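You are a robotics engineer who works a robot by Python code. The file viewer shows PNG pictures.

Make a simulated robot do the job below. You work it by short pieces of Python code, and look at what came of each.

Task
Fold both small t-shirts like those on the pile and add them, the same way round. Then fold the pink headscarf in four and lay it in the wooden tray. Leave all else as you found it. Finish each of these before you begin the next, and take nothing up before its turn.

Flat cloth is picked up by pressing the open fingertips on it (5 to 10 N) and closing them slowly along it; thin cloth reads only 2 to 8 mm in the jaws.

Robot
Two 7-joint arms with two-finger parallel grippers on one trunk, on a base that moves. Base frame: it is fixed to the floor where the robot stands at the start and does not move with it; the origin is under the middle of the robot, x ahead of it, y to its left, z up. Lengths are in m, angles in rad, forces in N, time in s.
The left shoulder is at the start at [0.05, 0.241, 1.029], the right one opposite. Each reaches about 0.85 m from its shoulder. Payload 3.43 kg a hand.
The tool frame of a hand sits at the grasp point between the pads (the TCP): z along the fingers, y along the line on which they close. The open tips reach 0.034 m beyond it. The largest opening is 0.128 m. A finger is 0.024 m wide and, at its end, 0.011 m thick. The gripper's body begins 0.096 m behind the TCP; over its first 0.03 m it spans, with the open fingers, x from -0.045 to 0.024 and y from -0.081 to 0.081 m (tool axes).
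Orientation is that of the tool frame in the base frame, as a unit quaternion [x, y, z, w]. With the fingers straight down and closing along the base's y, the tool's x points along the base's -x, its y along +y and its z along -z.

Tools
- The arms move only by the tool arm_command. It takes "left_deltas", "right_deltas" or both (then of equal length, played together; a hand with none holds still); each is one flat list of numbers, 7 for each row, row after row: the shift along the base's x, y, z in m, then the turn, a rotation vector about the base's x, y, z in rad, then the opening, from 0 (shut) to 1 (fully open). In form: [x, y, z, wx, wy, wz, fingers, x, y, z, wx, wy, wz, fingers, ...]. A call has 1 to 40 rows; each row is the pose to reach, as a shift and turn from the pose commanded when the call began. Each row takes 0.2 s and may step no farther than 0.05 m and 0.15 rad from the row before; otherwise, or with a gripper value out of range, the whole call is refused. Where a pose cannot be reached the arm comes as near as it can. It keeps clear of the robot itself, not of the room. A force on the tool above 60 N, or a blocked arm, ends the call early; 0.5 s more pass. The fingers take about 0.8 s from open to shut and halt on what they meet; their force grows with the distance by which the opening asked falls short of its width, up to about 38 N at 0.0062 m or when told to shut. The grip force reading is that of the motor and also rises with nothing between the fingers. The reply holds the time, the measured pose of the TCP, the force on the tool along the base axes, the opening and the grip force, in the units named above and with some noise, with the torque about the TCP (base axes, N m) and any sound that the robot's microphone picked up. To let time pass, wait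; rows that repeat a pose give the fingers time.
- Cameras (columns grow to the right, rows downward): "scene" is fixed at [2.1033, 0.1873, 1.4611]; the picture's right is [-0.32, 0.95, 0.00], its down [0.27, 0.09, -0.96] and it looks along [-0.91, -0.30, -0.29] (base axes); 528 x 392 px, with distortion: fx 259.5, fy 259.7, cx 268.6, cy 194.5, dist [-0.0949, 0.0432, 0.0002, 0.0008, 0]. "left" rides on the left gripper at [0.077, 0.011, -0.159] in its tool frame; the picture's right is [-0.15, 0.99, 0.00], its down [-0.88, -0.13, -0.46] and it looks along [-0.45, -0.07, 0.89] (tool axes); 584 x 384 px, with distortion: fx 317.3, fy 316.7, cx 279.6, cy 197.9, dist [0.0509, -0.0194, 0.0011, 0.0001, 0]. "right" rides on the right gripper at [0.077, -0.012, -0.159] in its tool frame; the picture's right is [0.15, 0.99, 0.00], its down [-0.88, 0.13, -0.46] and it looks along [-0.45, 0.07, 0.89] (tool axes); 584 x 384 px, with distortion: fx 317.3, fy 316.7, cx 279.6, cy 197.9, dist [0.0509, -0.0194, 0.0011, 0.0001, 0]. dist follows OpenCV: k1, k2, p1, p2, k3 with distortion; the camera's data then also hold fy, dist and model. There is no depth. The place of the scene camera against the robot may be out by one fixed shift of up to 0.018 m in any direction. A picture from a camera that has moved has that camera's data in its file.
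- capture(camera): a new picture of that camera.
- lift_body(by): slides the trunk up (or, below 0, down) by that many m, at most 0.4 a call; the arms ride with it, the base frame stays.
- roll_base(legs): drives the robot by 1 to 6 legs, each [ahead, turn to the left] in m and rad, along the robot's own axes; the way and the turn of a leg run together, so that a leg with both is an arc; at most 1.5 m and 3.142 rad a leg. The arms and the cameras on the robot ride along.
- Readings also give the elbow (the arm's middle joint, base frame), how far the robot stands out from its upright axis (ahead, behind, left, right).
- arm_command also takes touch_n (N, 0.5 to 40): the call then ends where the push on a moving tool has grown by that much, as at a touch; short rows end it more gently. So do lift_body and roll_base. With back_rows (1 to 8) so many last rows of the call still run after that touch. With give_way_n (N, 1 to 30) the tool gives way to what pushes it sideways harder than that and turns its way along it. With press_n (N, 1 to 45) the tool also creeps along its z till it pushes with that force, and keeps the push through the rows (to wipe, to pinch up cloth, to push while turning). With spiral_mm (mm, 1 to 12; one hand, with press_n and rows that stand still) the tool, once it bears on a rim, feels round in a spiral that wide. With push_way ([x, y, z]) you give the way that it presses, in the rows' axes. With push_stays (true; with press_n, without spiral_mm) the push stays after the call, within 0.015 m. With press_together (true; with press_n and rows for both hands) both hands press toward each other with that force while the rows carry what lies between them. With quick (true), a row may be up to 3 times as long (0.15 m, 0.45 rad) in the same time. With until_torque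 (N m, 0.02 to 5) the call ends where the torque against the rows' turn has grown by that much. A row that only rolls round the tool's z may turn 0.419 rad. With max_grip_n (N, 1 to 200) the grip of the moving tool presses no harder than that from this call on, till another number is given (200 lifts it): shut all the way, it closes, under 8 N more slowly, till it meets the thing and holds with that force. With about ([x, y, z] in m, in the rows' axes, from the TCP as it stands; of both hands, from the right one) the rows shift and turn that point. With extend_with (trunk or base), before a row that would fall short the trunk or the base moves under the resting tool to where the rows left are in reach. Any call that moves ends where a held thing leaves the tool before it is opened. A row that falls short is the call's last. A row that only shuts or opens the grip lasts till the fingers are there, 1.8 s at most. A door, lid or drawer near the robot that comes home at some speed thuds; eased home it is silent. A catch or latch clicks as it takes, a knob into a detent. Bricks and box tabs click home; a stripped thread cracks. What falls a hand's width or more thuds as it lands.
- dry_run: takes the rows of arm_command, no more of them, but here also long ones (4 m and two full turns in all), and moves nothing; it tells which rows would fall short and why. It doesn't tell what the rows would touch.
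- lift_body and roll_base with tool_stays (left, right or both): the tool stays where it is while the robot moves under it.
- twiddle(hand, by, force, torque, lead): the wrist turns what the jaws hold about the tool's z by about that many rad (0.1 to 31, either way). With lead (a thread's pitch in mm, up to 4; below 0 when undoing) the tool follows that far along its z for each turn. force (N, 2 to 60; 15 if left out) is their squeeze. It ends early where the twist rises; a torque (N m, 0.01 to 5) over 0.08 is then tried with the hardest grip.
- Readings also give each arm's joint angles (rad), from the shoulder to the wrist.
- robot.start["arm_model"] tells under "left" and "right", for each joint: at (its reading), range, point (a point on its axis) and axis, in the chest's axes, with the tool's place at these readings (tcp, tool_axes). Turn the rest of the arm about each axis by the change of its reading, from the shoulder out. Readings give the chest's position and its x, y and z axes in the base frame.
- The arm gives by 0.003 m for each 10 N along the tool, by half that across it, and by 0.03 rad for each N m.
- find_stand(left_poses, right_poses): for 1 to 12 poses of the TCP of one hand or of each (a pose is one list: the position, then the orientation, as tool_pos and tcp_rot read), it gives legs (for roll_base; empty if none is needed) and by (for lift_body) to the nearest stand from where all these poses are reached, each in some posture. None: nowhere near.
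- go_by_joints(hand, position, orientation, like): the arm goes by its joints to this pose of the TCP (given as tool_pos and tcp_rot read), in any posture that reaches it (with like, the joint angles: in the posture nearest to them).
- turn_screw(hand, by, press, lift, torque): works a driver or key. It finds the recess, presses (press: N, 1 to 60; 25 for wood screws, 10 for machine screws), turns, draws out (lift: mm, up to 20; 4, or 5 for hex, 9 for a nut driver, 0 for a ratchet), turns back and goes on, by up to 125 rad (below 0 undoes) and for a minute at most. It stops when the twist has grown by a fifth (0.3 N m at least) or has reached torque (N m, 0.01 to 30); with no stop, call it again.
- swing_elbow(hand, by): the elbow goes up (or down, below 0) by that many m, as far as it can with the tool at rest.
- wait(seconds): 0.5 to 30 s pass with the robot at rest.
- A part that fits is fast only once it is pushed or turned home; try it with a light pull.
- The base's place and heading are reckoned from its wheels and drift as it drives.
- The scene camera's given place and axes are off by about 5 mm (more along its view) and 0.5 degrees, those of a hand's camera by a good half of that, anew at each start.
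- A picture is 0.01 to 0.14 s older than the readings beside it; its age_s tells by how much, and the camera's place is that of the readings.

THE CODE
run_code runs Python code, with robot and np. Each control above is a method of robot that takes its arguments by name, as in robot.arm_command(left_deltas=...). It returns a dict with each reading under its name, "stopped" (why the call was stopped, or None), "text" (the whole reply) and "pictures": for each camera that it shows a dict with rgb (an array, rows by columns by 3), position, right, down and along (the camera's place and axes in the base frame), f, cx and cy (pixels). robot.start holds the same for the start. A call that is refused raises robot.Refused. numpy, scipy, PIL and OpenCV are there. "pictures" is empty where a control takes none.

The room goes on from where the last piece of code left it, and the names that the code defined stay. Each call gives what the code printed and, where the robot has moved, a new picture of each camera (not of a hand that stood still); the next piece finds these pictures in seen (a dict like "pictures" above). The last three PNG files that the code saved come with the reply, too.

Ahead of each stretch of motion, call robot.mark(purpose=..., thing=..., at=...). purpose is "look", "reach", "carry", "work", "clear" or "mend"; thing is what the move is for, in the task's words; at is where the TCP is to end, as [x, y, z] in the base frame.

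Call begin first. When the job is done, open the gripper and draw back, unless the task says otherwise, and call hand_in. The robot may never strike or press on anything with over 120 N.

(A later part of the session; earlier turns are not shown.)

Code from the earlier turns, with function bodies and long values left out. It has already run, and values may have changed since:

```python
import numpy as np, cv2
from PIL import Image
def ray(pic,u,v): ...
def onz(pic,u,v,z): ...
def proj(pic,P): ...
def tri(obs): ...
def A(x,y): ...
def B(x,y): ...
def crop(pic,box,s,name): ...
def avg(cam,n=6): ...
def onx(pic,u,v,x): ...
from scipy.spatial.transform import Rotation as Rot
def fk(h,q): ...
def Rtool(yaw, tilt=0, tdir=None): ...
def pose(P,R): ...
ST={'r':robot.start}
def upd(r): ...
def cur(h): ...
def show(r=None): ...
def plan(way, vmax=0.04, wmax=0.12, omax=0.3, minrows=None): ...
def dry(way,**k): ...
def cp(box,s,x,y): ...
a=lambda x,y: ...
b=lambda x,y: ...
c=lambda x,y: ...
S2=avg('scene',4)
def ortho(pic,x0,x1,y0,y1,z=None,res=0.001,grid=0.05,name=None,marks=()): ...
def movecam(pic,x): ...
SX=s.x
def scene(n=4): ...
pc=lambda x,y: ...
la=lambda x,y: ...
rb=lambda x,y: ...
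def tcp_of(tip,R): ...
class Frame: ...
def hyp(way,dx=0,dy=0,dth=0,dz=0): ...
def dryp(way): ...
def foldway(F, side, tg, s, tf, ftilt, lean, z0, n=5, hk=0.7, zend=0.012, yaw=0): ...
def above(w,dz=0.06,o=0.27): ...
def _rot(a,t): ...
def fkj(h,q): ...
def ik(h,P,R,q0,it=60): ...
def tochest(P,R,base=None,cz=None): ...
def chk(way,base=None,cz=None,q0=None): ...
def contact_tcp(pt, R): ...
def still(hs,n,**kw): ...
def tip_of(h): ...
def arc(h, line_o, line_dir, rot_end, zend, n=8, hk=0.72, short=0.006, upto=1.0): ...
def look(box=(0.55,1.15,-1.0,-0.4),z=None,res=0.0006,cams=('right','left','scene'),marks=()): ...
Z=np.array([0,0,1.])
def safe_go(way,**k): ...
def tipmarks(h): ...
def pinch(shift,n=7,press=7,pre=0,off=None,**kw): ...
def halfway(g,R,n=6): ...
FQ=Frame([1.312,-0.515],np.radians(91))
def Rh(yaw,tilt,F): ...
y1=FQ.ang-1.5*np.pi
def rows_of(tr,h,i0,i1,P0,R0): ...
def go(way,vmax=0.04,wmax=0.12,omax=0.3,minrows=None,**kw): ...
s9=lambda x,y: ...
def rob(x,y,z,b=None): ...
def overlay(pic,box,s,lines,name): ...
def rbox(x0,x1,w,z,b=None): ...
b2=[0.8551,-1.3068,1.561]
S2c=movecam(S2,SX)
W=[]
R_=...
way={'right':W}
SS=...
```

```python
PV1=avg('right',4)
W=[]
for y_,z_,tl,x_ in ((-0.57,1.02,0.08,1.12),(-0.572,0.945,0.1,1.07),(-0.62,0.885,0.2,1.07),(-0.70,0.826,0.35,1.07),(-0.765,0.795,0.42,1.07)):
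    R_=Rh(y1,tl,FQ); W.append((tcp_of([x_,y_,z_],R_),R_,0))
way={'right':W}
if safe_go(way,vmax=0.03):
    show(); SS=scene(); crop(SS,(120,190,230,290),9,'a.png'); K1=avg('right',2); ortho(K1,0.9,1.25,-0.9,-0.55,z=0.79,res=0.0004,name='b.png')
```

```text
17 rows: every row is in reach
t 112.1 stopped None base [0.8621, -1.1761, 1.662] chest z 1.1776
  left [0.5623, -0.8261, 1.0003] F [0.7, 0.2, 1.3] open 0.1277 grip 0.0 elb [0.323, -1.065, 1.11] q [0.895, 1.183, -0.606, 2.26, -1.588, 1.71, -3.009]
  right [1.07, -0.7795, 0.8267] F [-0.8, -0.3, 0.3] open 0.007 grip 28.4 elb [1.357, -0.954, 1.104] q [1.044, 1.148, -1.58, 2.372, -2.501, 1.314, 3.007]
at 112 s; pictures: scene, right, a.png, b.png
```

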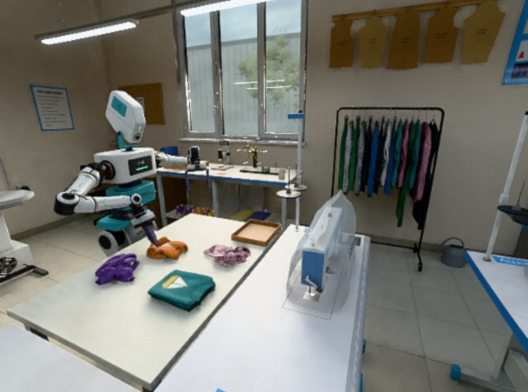

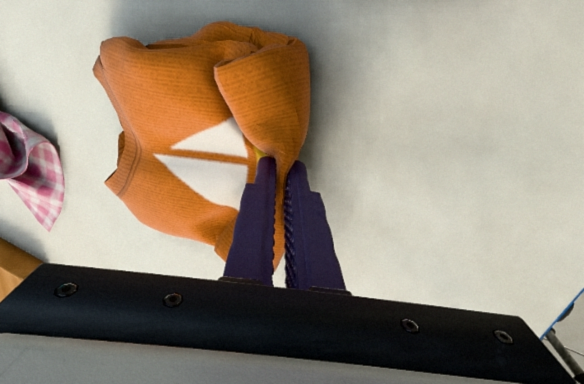

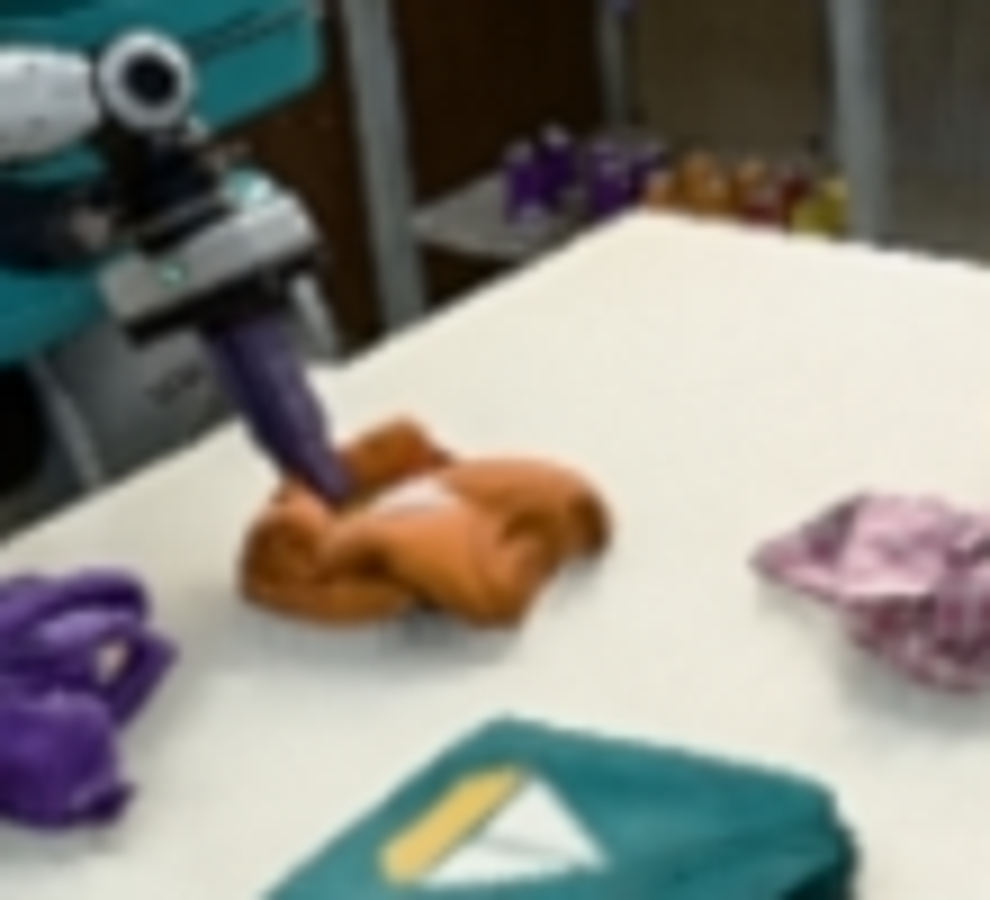

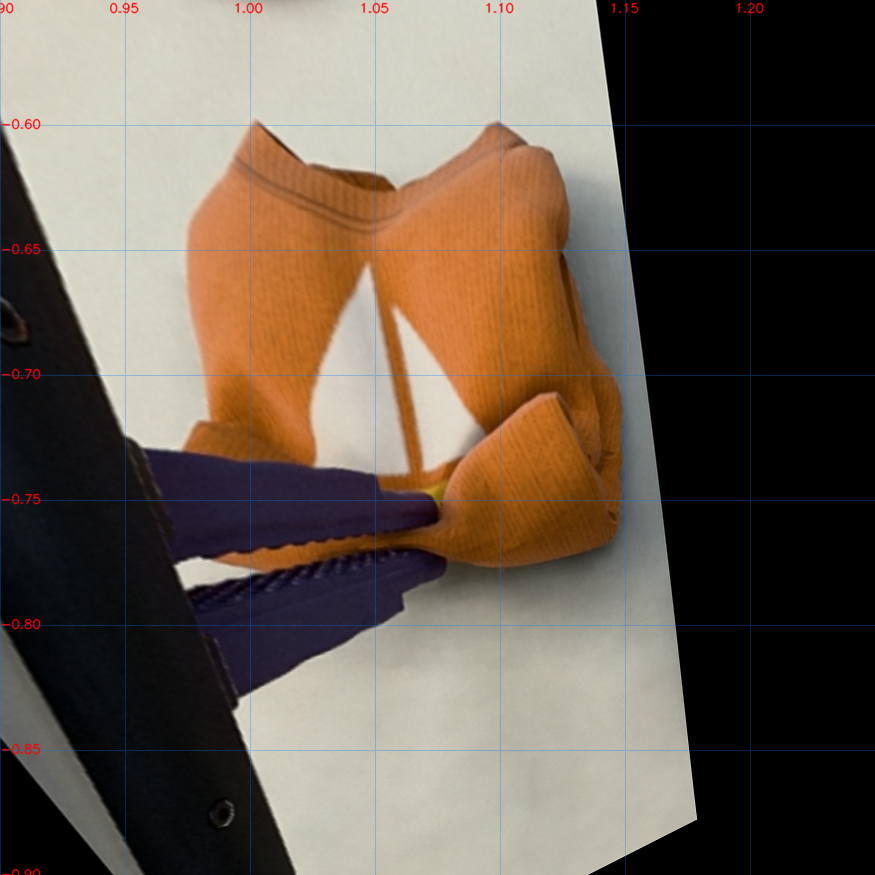

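```python
Pr,Rr=cur('right')
R_=Rh(y1,0.2,FQ)
way={'right':[(tcp_of([1.07,-0.795,0.790],R_),R_,0.5)]}
if safe_go(way,minrows=[6]):
    show(); SS=scene(); crop(SS,(120,190,230,290),9,'a.png'); K1=avg('right',2); ortho(K1,0.9,1.25,-0.9,-0.55,z=0.79,res=0.0004,name='b.png')
```

```text
6 rows: every row is in reach
t 114.2 stopped None base [0.8621, -1.1761, 1.662] chest z 1.1775
  left [0.5626, -0.8263, 1.0003] F [1.3, 0.0, 1.4] open 0.1277 grip 0.1 elb [0.323, -1.065, 1.11] q [0.895, 1.183, -0.606, 2.26, -1.588, 1.712, -3.009]
  right [1.0706, -0.8012, 0.8226] F [-2.2, -1.3, 0.0] open 0.064 grip 0.1 elb [1.351, -0.943, 1.107] q [1.093, 1.119, -1.538, 2.304, -2.196, 1.368, 2.892]
at 114 s; pictures: scene, right, a.png, b.png
```

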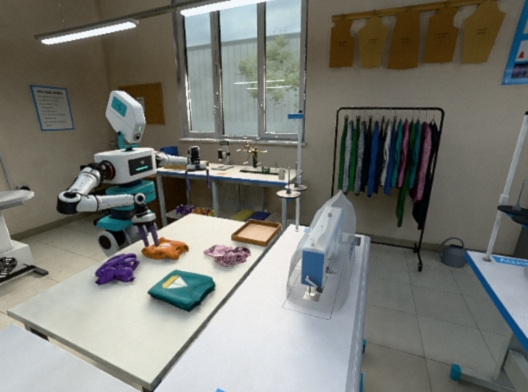

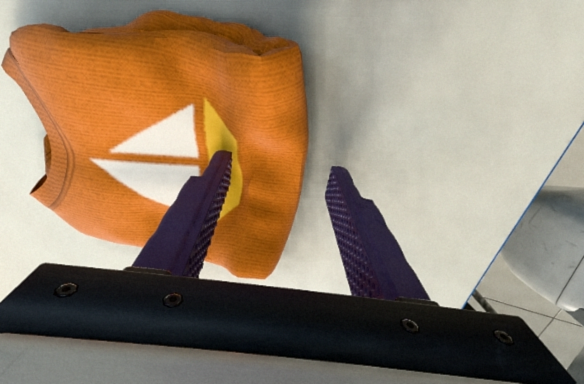

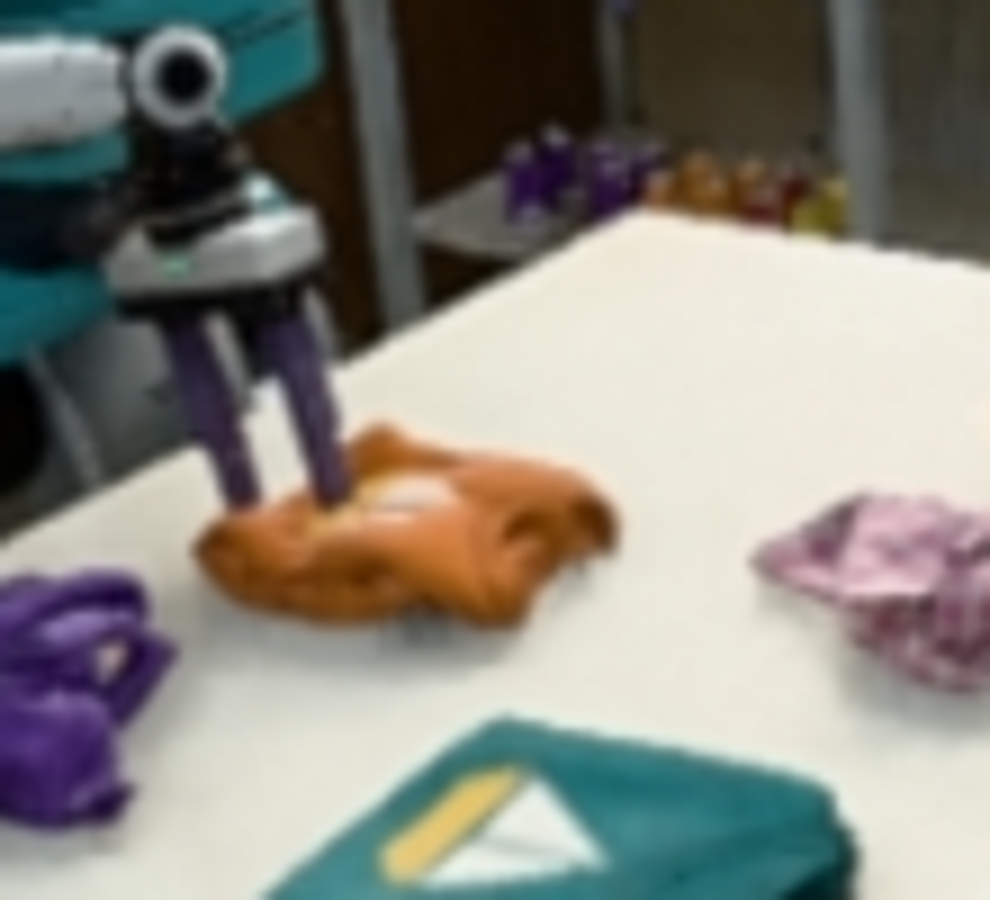

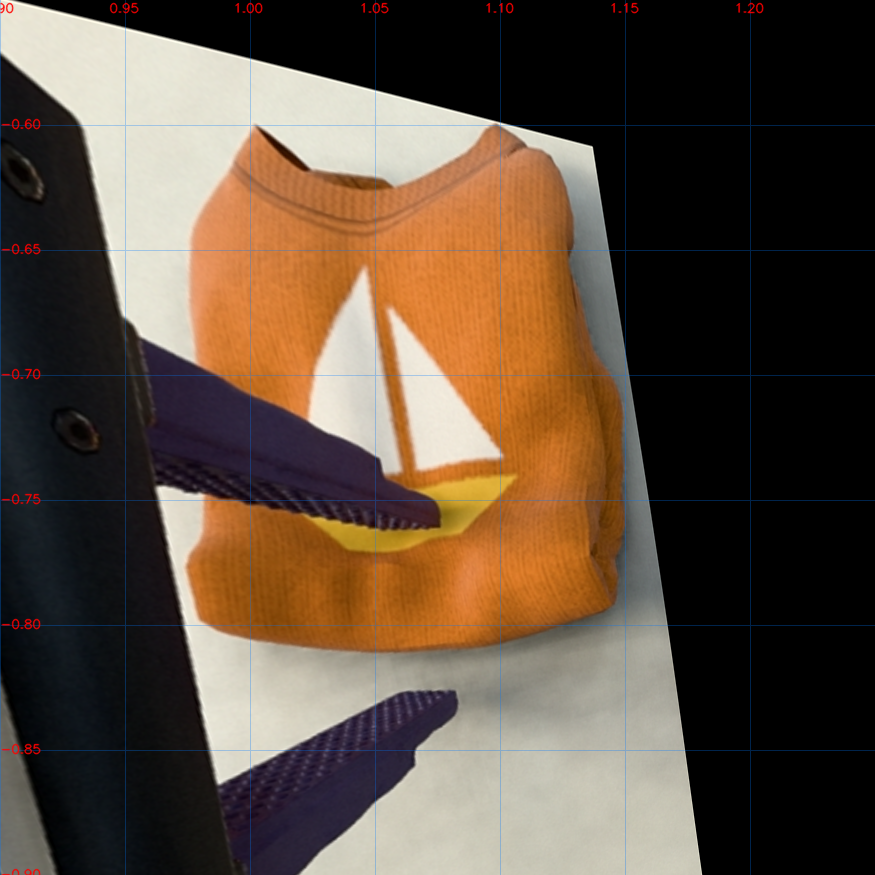

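```python
def two(F,tl,sl=0.45,sr=0.2):
    return Rot.from_rotvec(tl*F.T)*Rtool(F.ang+np.pi/2,-sl),Rot.from_rotvec(tl*F.T)*Rtool(F.ang-np.pi/2,-sr)
def twoway(F,pts,hw=0.052,o=0,**k):
    W={'left':[],'right':[]}
    for (t_,s_,z_,tl) in pts:
        RL,RR=two(F,tl,**k)
        W['left'].append((tcp_of(F.P(t_-hw,s_,z_),RL),RL,o)); W['right'].append((tcp_of(F.P(t_+hw,s_,z_),RR),RR,o))
    return W
def cat(*ws): return {h:sum([w[h] for w in ws],[]) for h in ws[0]}
FP=Frame([1.062,-0.808],np.radians(92))
wp=cat(twoway(FP,[(0,0.02,0.87,0.1),(0,0.02,0.777,0.1),(0,0.07,1.0,0.15)]),twoway(FQ,[(-0.1,0.0,1.03,0.5),(0,0.21,0.98,0.87),(0,0.12,0.9,0.87),(0,0.045,0.82,0.87)]))
q0={'left':[1.3,0.8,-2,2.3,-2.2,0.9,0.1],'right':[1.3,0.3,-1.8,2,-2,1.3,0.3]}
for bx in (1.17,1.22):
    print(bx); chk(wp,base=[bx,-1.12,np.radians(88)],q0=q0)
```

```text
1.17
0  l e=0.000 mg=0.10(j4) q=[ 1.7  1.3 -2.   2.4 -1.7  0.9 -0.5] r e=0.000 mg=0.52(j4) q=[ 1.5  0.2 -1.6  2.  -1.8  1.4  0.2] d=0.126
1  l e=0.000 mg=0.24(j4) q=[ 1.5  1.2 -2.1  2.3 -1.9  0.7 -0.4] r e=0.000 mg=0.59(j2) q=[ 1.3  0.2 -1.8  1.9 -2.   1.2  0.1] d=0.126
2  l e=0.000 mg=0.23(j4) q=[ 2.   1.3 -1.8  2.3 -1.3  1.2 -0.6] r e=0.000 mg=0.50(j6) q=[ 1.7  0.2 -1.4  1.8 -1.6  1.5  0. ] d=0.126
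3  l e=0.000 mg=0.77(j3) q=[ 1.9  0.6 -1.8  1.6 -1.5  0.9 -0.5] r e=0.000 mg=0.69(j6) q=[ 1.7  0.5 -1.4  1.6 -1.8  1.3 -0.6] d=0.126
4  l e=0.000 mg=0.26(j2) q=[ 1.5 -0.1 -1.7  0.4 -1.5  0.5 -1.2] r e=0.000 mg=0.78(j2) q=[ 1.5  0.4 -1.4  0.8 -1.9  0.7 -1.2] d=0.126
5  l e=0.000 mg=0.53(j2) q=[ 1.6  0.1 -2.   1.1 -2.3  0.5 -0.1] r e=0.000 mg=0.58(j5) q=[ 1.3  0.7 -1.5  1.4 -2.3  0.7 -0.7] d=0.126
6  l e=0.000 mg=0.05(j5) q=[ 1.3  0.2 -1.9  1.4 -2.8  0.7  0.2] r e=0.000 mg=0.20(j5) q=[ 1.   0.8 -1.4  1.6 -2.7  0.7 -0.5] d=0.126
1.22
0  l e=0.000 mg=0.14(j4) q=[ 1.7  1.5 -2.   2.4 -1.5  1.  -0.7] r e=0.000 mg=0.44(j2) q=[ 1.5  0.  -1.6  1.8 -1.8  1.4  0.2] d=0.126
1  l e=0.000 mg=0.28(j4) q=[ 1.5  1.4 -2.2  2.2 -1.8  0.7 -0.7] r e=0.000 mg=0.43(j2) q=[ 1.3  0.  -1.8  1.8 -2.   1.2  0.2] d=0.126
2  l e=0.000 mg=0.27(j4) q=[ 2.   1.4 -1.8  2.2 -1.2  1.3 -0.7] r e=0.000 mg=0.43(j2) q=[ 1.7  0.  -1.4  1.7 -1.6  1.5  0. ] d=0.126
3  l e=0.000 mg=0.77(j3) q=[ 1.9  0.7 -1.8  1.7 -1.5  0.9 -0.6] r e=0.000 mg=0.67(j6) q=[ 1.7  0.4 -1.4  1.5 -1.8  1.3 -0.5] d=0.126
4  l e=0.000 mg=0.47(j2) q=[ 1.5  0.1 -1.7  0.6 -1.5  0.5 -1.1] r e=0.000 mg=0.69(j2) q=[ 1.5  0.3 -1.4  0.8 -2.   0.7 -1.1] d=0.126
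5  l e=0.000 mg=0.50(j5) q=[ 1.5  0.3 -1.9  1.2 -2.4  0.5 -0.1] r e=0.000 mg=0.49(j5) q=[ 1.3  0.6 -1.5  1.4 -2.4  0.7 -0.6] d=0.126
6  l e=0.000 mg=0.05(j5) q=[ 1.2  0.4 -1.6  1.5 -2.8  0.7 -0.1] r e=0.000 mg=0.13(j5) q=[ 1.1  0.7 -1.5  1.6 -2.7  0.8 -0.3] d=0.126
at 114 s; pictures: none, as the robot has not moved
```

```python
def rel(way,nb):
    b=np.array(ST['r']['robot x, y, heading']); Rz=Rot.from_euler('z',b[2]-nb[2])
    return {h:[(Rz.apply(np.array(w[0])-[nb[0],nb[1],0])+[b[0],b[1],0],Rz*w[1])+tuple(w[2:]) for w in way[h]] for h in way}
def simlegs(legs,b=None):
    b=np.array(ST['r']['robot x, y, heading'] if b is None else b,float)
    for d,a in legs:
        ch=d*np.sinc(a/2/np.pi); b=b+[ch*np.cos(b[2]+a/2),ch*np.sin(b[2]+a/2),a]; print('  ',b)
    return b
legs=[[-0.14,-1.55],[0.32,0],[0.17,1.425]]; nb=simlegs(legs)
pre=rel(twoway(FP,[(0,0.03,0.94,0.05)],hw=0.075,o=0.43),nb)
Pr,Rr=cur('right'); Pl,Rl=cur('left')
way={'right':[(Pr+0.08*Z,Rr,0.5),((Pr+pre['right'][0][0])/2+0.07*Z,Rtool(np.radians(-85),0),0.45),pre['right'][0]],
     'left':[(Pl+[0,0.01,0],Rl,0.9),((Pl+pre['left'][0][0])/2+[0,0.02,0],Rtool(np.radians(115),0),0.6),pre['left'][0]]}
chk(way); dry(way)
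```

```text
[ 0.7822 -1.2741  0.112 ]
   [ 1.1002 -1.2383  0.112 ]
   [ 1.2061 -1.1238  1.537 ]
0  r e=0.000 mg=0.12(j4) q=[ 1.   1.1 -1.2  2.4 -2.   1.6  2.8] l e=0.009 mg=0.00(j7) q=[ 1.   1.2 -0.7  2.2 -1.6  1.7 -3. ] d=0.482
1  r e=0.000 mg=0.35(j6) q=[ 1.6  0.5 -1.5  2.1 -1.5  1.7  1.6] l e=0.000 mg=0.28(j6) q=[ 1.5  1.1 -1.4  2.1 -1.5  1.7 -1.7] d=0.339
2  r e=0.000 mg=0.52(j6) q=[ 1.5  0.2 -1.5  1.9 -1.6  1.5  0.1] l e=0.000 mg=0.21(j4) q=[ 1.4  1.5 -1.3  2.3 -1.3  1.2 -0.8] d=0.172
30 rows: every row is in reach
at 114 s; pictures: scene
```

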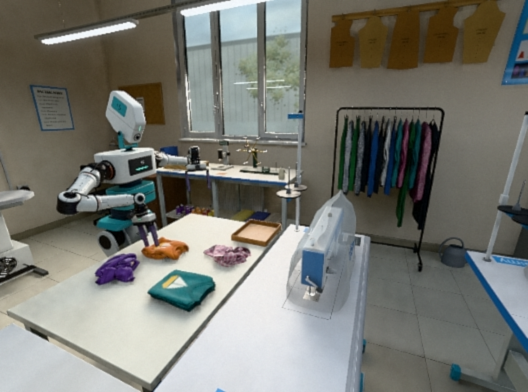

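```python
robot.mark(purpose='reach',thing='folded orange t-shirt',at=[1.12,-0.79,0.81])
go(way,wmax=0.14)
r=upd(robot.roll_base(legs=legs)); show()
K=look(box=(0.9,1.5,-1.0,-0.5),z=0.79,res=0.0006)
```

```text
t 129.2 stopped None base [1.2056, -1.1334, 1.523] chest z 1.1792
  left [0.9769, -0.7911, 0.9708] F [0.4, 0.3, 0.5] open 0.0546 grip 0.0 elb [0.661, -1.014, 1.167] q [1.077, 1.484, -1.044, 2.302, -1.316, 1.25, -0.744]
  right [1.1484, -0.7878, 0.9731] F [-1.2, -2.2, -0.9] open 0.0549 grip 0.0 elb [1.493, -0.79, 1.159] q [1.497, 0.162, -1.424, 1.888, -1.669, 1.524, 0.073]
at 129 s; pictures: scene, right, left, a.png, b.png, c.png
```

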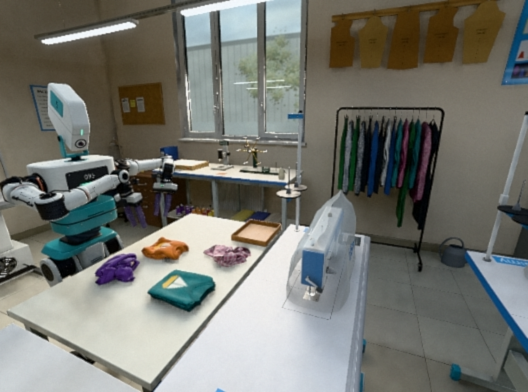

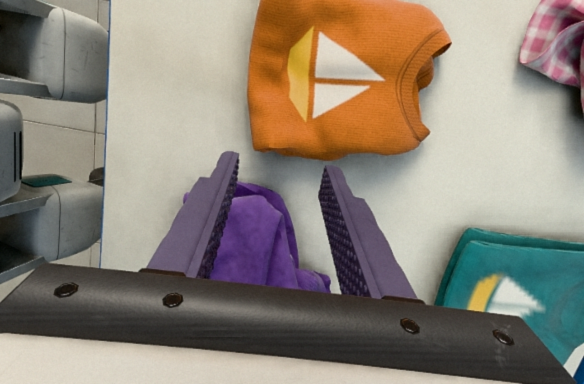

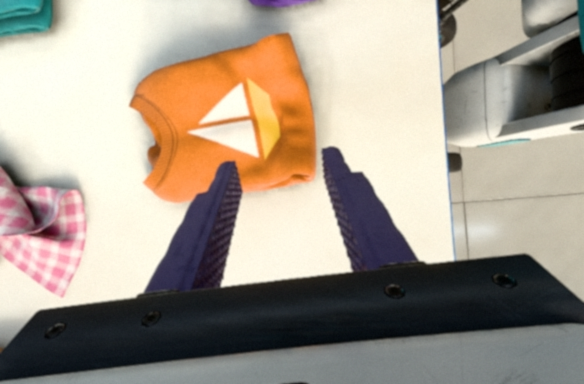

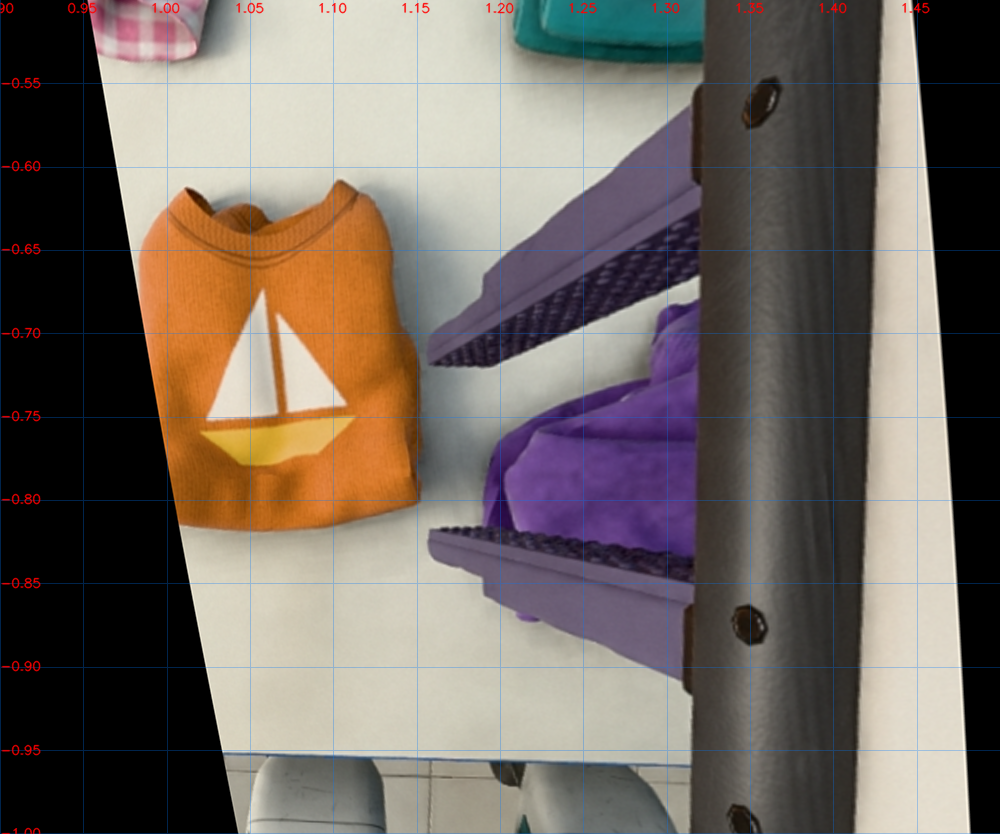

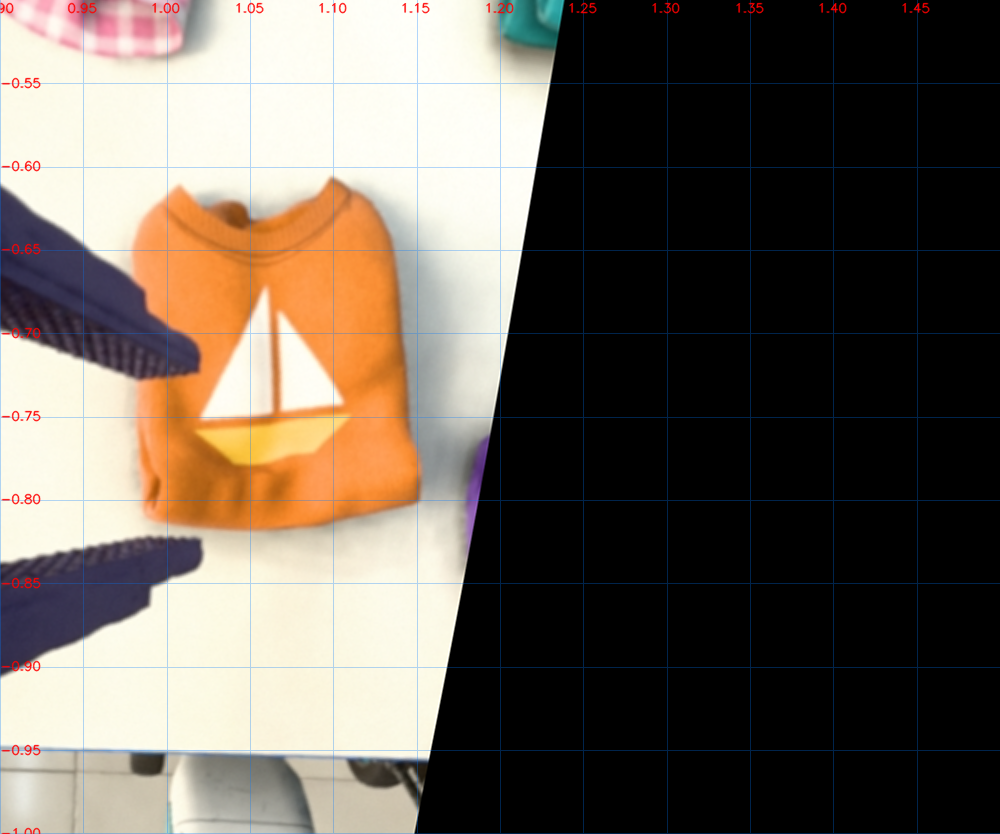

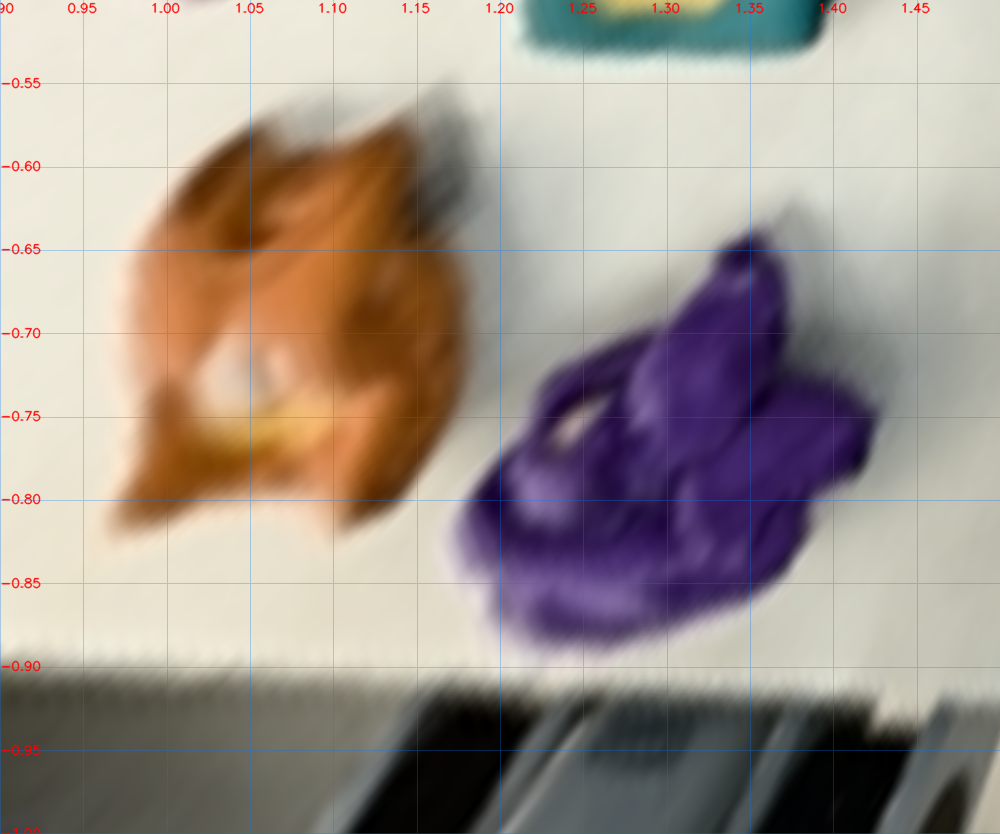

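```python
FP=Frame([1.069,-0.812],np.radians(94)); T=FP.T; S=FP.S
way=twoway(FP,[(0,0.017,0.84,0.08),(0,0.017,0.789,0.08)],hw=0.055,o=0.43,sl=0.42,sr=0.22)
if safe_go(way,vmax=[0.04,0.02]):
    still(['left','right'],5,press_n=7,push_way=[0,0,-1]); show(); print(tip_of('left'),tip_of('right'))
```

```text
6 rows: every row is in reach
t 132.1 stopped None base [1.2056, -1.1333, 1.523] chest z 1.1794
  left [0.9996, -0.8021, 0.8134] F [-1.4, 2.9, 1.7] open 0.0549 grip 0.3 elb [0.672, -0.993, 1.118] q [0.749, 1.34, -1.281, 2.26, -1.878, 0.894, -0.593]
  right [1.1294, -0.7929, 0.8094] F [1.8, -0.3, 7.6] open 0.0553 grip 0.4 elb [1.48, -0.806, 1.075] q [1.236, 0.124, -1.707, 1.777, -2.026, 1.255, 0.012]
[ 1.0133 -0.7987  0.7825] [ 1.1218 -0.7904  0.7764]
at 132 s; pictures: scene, right, left
```

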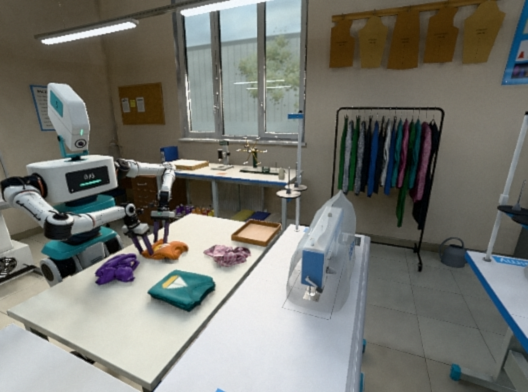

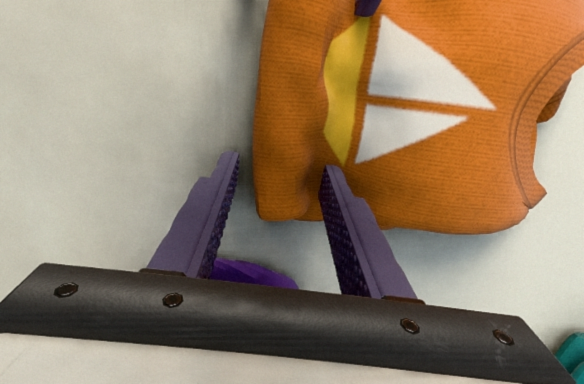

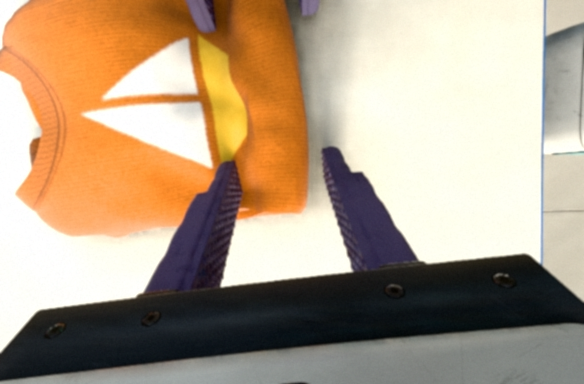

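```python
pinch({'left':0.022*S,'right':0.022*S},n=8,pre=3); show(); print(FP.inv(tip_of('left')),FP.inv(tip_of('right')))
```

```text
t 135.3 stopped None base [1.2056, -1.1333, 1.523] chest z 1.1792
  left [0.9989, -0.7816, 0.813] F [0.6, -0.7, 7.7] open 0.0088 grip 21.1 elb [0.676, -0.983, 1.11] q [0.771, 1.297, -1.262, 2.19, -1.827, 0.922, -0.642]
  right [1.1273, -0.7731, 0.8121] F [-0.9, -2.7, 7.3] open 0.0084 grip 23.8 elb [1.479, -0.805, 1.078] q [1.246, 0.119, -1.684, 1.707, -1.983, 1.241, -0.061]
[-0.0539  0.0377] [0.0533 0.0375]
at 135 s; pictures: scene, right, left
```

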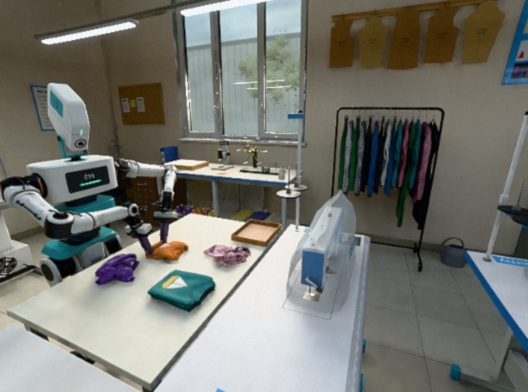

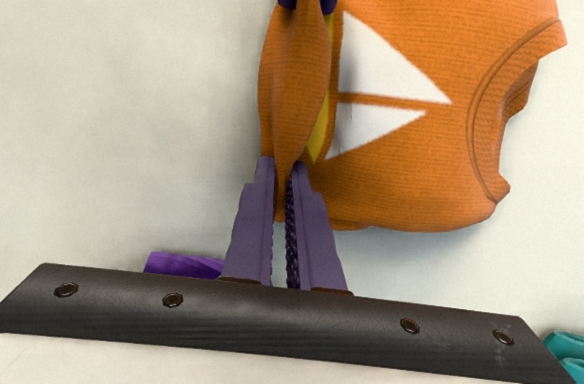

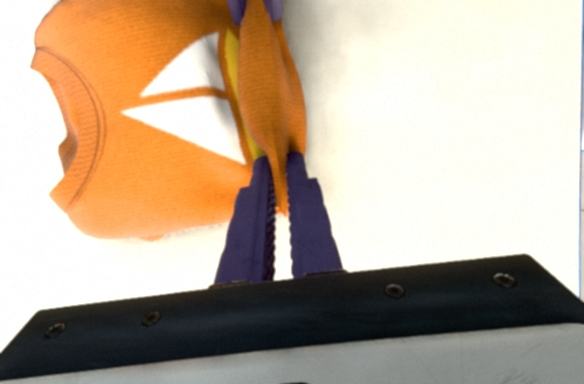

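```python
robot.mark(purpose='carry',thing='folded orange t-shirt to the pile',at=list(map(float,FQ.P(0.055,0.03,0.85))))
kw=dict(sl=0.42,sr=0.22)
way=cat(twoway(FP,[(0,0.06,0.87,0.08)],hw=0.055,**kw),twoway(FP,[(0.01,0.12,1.0,0.1)],hw=0.057,**kw),twoway(FQ,[(-0.13,-0.08,1.04,0.15)],hw=0.057,**kw))
if safe_go(way,vmax=0.035):
    show(); SS=scene(); crop(SS,(110,190,230,310),9,'a.png')
```

```text
12 rows: every row is in reach
t 138.1 stopped None base [1.2056, -1.1333, 1.523] chest z 1.1792
  left [1.1122, -0.6026, 1.0676] F [2.8, 1.0, 1.1] open 0.0084 grip 20.8 elb [0.806, -0.808, 1.156] q [1.442, 0.646, -1.054, 1.604, -1.55, 1.585, -0.595]
  right [1.2492, -0.5993, 1.0688] F [-5.2, -0.6, -2.8] open 0.0077 grip 22.0 elb [1.535, -0.8, 1.208] q [1.649, 0.298, -1.306, 1.349, -1.555, 1.604, -0.592]
at 138 s; pictures: scene, right, left, a.png
```

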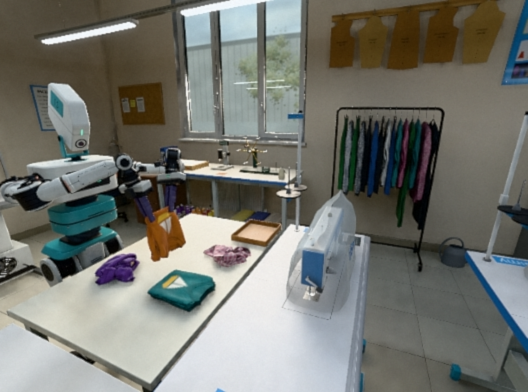

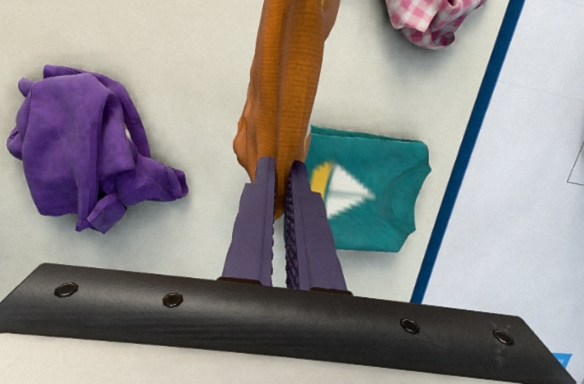

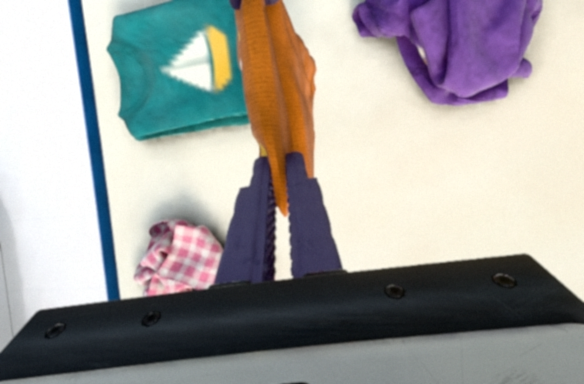

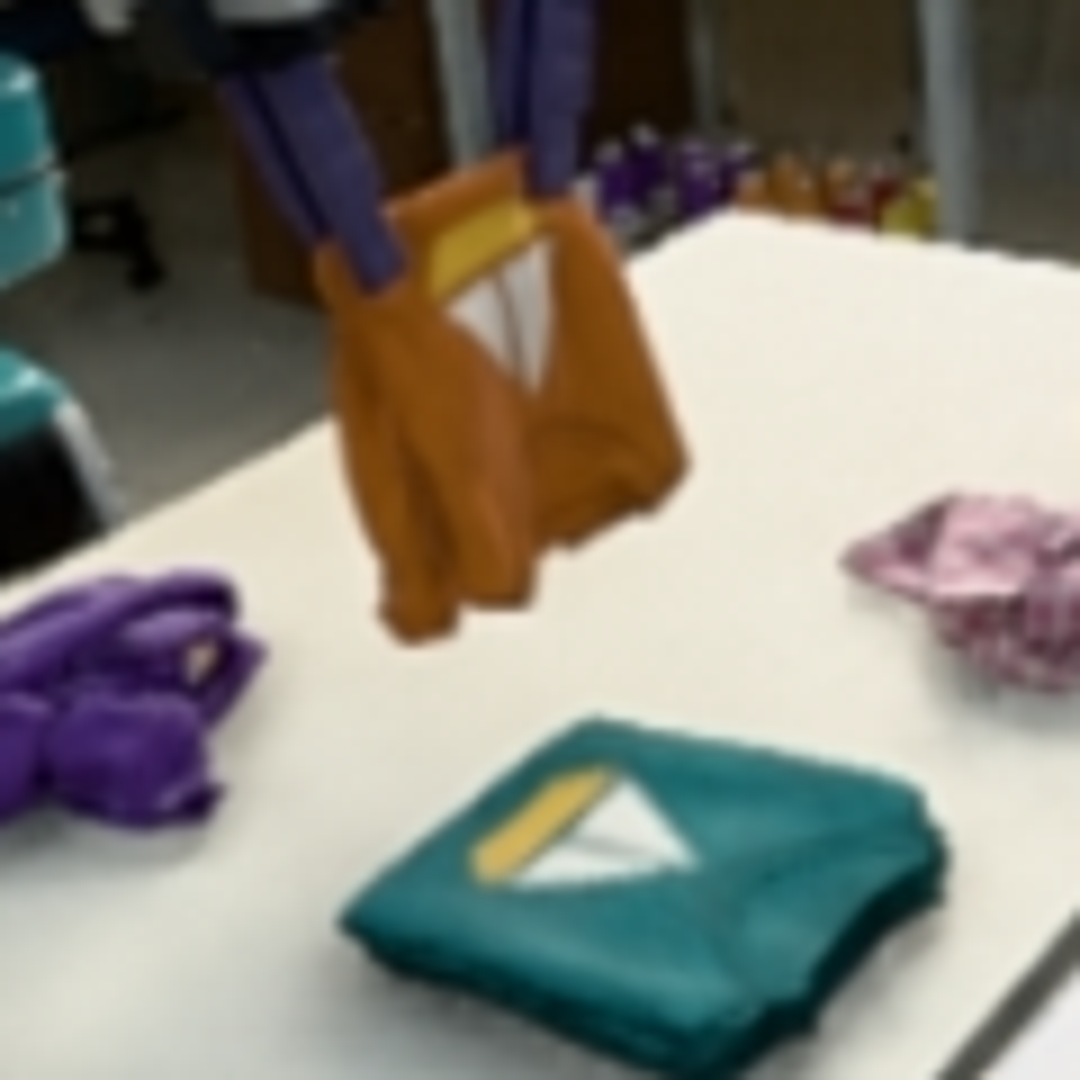

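```python
PV2=avg('right',4); PV3=avg('left',4)
ortho(PV2,1.15,1.5,-0.6,-0.22,z=0.802,res=0.0004,name='a.png'); ortho(PV3,1.15,1.5,-0.6,-0.22,z=0.802,res=0.0004,name='b.png')
s9=lambda x,y:cp((110,190),9,x,y)
for nm,(x,y,xx) in {'hem':(415,640,1.26),'neck':(500,605,1.25),'far':(670,490,1.11)}.items(): print(nm,onx(SS,*s9(x,y),xx))
```

```text
hem [ 1.26   -0.5879  0.8447]
neck [ 1.25   -0.541   0.8682]
far [ 1.11   -0.5472  0.86  ]
at 140 s; pictures: a.png, b.png
```

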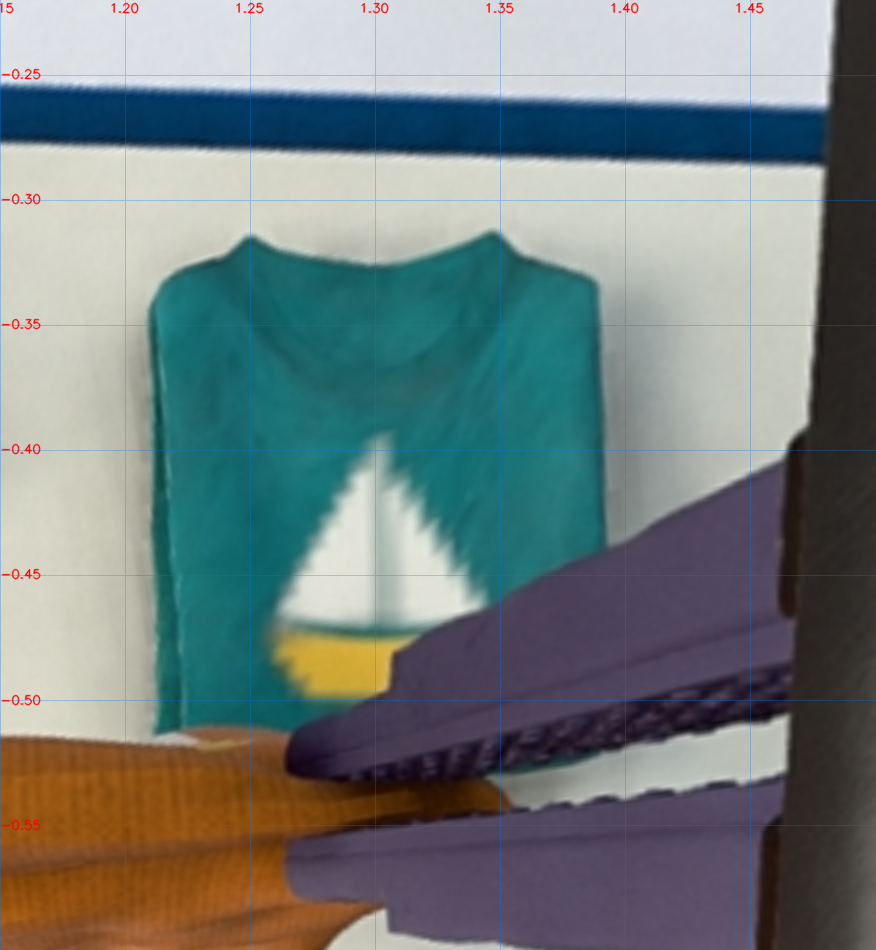

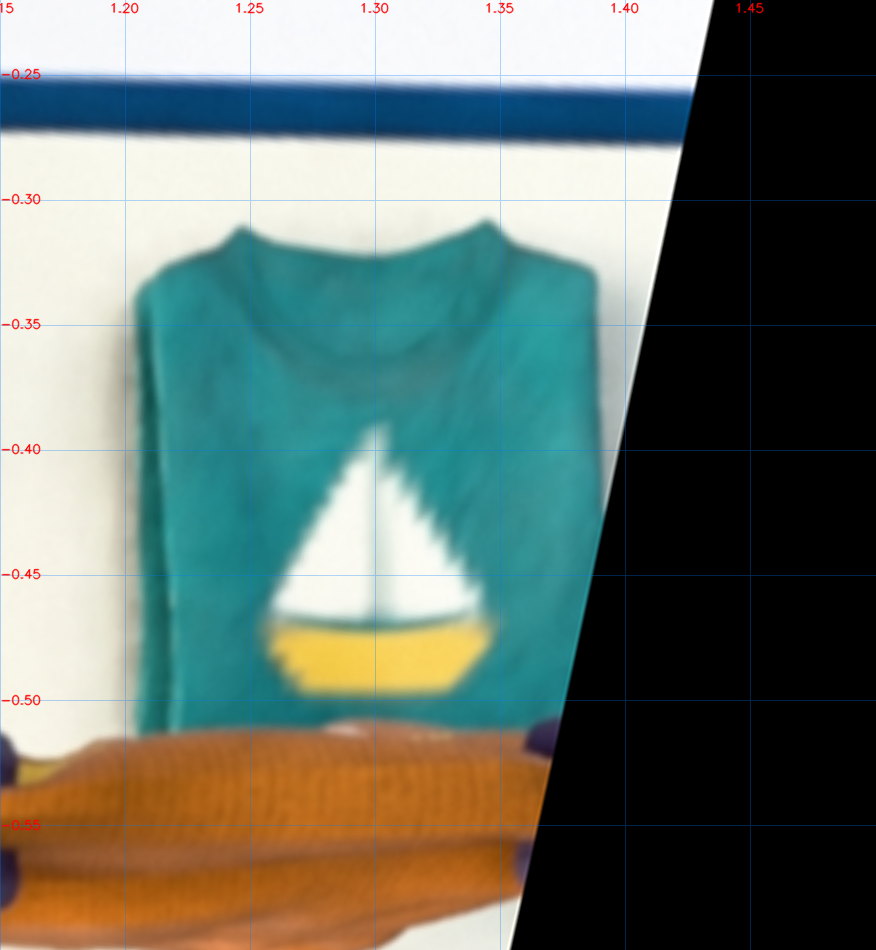

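```python
FQ=Frame([1.303,-0.524],np.radians(91.8))
way=twoway(FQ,[(-0.03,0.10,1.04,0.5),(0,0.235,1.025,0.85),(0,0.23,0.985,0.85),(0,0.16,0.915,0.78),(0,0.11,0.865,0.7),(0,0.07,0.83,0.62),(0,0.04,0.824,0.58)],hw=0.056,**kw)
chk(way)
if safe_go(way,vmax=0.028):
    show(); SS=scene(); crop(SS,(130,230,240,320),10,'a.png'); ortho(avg('right',2),1.15,1.5,-0.6,-0.22,z=0.825,res=0.0004,name='b.png'); ortho(avg('left',2),1.15,1.5,-0.6,-0.22,z=0.825,res=0.0004,name='c.png')
```

```text
0  l e=0.000 mg=0.66(j2) q=[ 1.5  0.3 -1.1  1.1 -1.9  1.3 -0.9] r e=0.000 mg=0.71(j2) q=[ 1.6  0.3 -1.3  1.  -1.8  1.3 -1.1] d=0.133
1  l e=0.006 mg=0.02(j4) q=[ 1.6 -0.2 -1.1  0.1 -1.8  0.7 -1.5] r e=0.002 mg=0.10(j4) q=[ 1.6 -0.  -1.2  0.1 -1.7  0.8 -1.7] d=0.133
2  l e=0.001 mg=0.10(j4) q=[ 1.5 -0.2 -1.2  0.1 -1.8  0.6 -1.5] r e=0.000 mg=0.31(j4) q=[ 1.5  0.1 -1.2  0.3 -1.8  0.7 -1.5] d=0.133
3  l e=0.000 mg=0.59(j2) q=[ 1.3  0.2 -1.4  0.9 -2.1  0.7 -0.8] r e=0.000 mg=0.78(j2) q=[ 1.3  0.4 -1.4  1.  -2.   0.8 -1. ] d=0.133
4  l e=0.000 mg=0.65(j5) q=[ 1.2  0.3 -1.4  1.1 -2.2  0.7 -0.6] r e=0.000 mg=0.78(j5) q=[ 1.3  0.5 -1.4  1.2 -2.1  0.8 -0.9] d=0.133
5  l e=0.000 mg=0.63(j5) q=[ 1.2  0.3 -1.4  1.2 -2.2  0.8 -0.6] r e=0.000 mg=0.76(j5) q=[ 1.2  0.5 -1.5  1.3 -2.1  0.8 -0.8] d=0.133
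6  l e=0.000 mg=0.60(j5) q=[ 1.2  0.3 -1.4  1.3 -2.3  0.8 -0.5] r e=0.000 mg=0.75(j5) q=[ 1.2  0.6 -1.5  1.4 -2.1  0.9 -0.8] d=0.133
22 rows: left hand would fall short: row 11, 12 (row 11: the arm is stretched; short by 0.019 m and 0.07 rad; another posture of the arm reaches the last pose; with extend_with the robot looks for a place from which the rows are in reach)
right hand would fall short: row 11 (row 11: the arm is stretched; short by 0.018 m and 0.052 rad; another posture of the arm reaches the last pose; with extend_with the robot looks for a place from which the rows are in reach)
NOT RUN
at 140 s; pictures: scene
```

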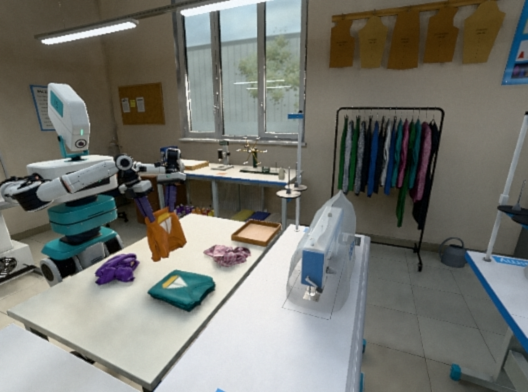

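```python
way=twoway(FQ,[(-0.03,0.10,1.035,0.55),(0,0.212,1.015,0.92),(0,0.212,0.975,0.92),(0,0.16,0.915,0.8),(0,0.11,0.865,0.7),(0,0.07,0.83,0.62),(0,0.04,0.824,0.58)],hw=0.056,**kw)
if safe_go(way,vmax=0.028):
    show(); SS=scene(); crop(SS,(130,230,240,320),10,'a.png'); ortho(avg('right',2),1.15,1.5,-0.6,-0.22,z=0.825,res=0.0004,name='b.png'); ortho(avg('left',2),1.15,1.5,-0.6,-0.22,z=0.825,res=0.0004,name='c.png')
```

```text
20 rows: every row is in reach
t 144.5 stopped None base [1.2056, -1.1333, 1.523] chest z 1.1792
  left [1.2315, -0.5031, 0.851] F [1.9, 0.9, 4.4] open 0.008 grip 19.8 elb [0.894, -0.8, 1.048] q [1.103, 0.339, -1.34, 1.349, -2.334, 0.88, -0.522]
  right [1.3661, -0.5002, 0.8517] F [-3.6, -0.8, 1.9] open 0.0077 grip 21.8 elb [1.615, -0.852, 1.088] q [1.215, 0.588, -1.457, 1.414, -2.131, 0.869, -0.77]
at 145 s; pictures: scene, right, left, a.png, b.png, c.png
```

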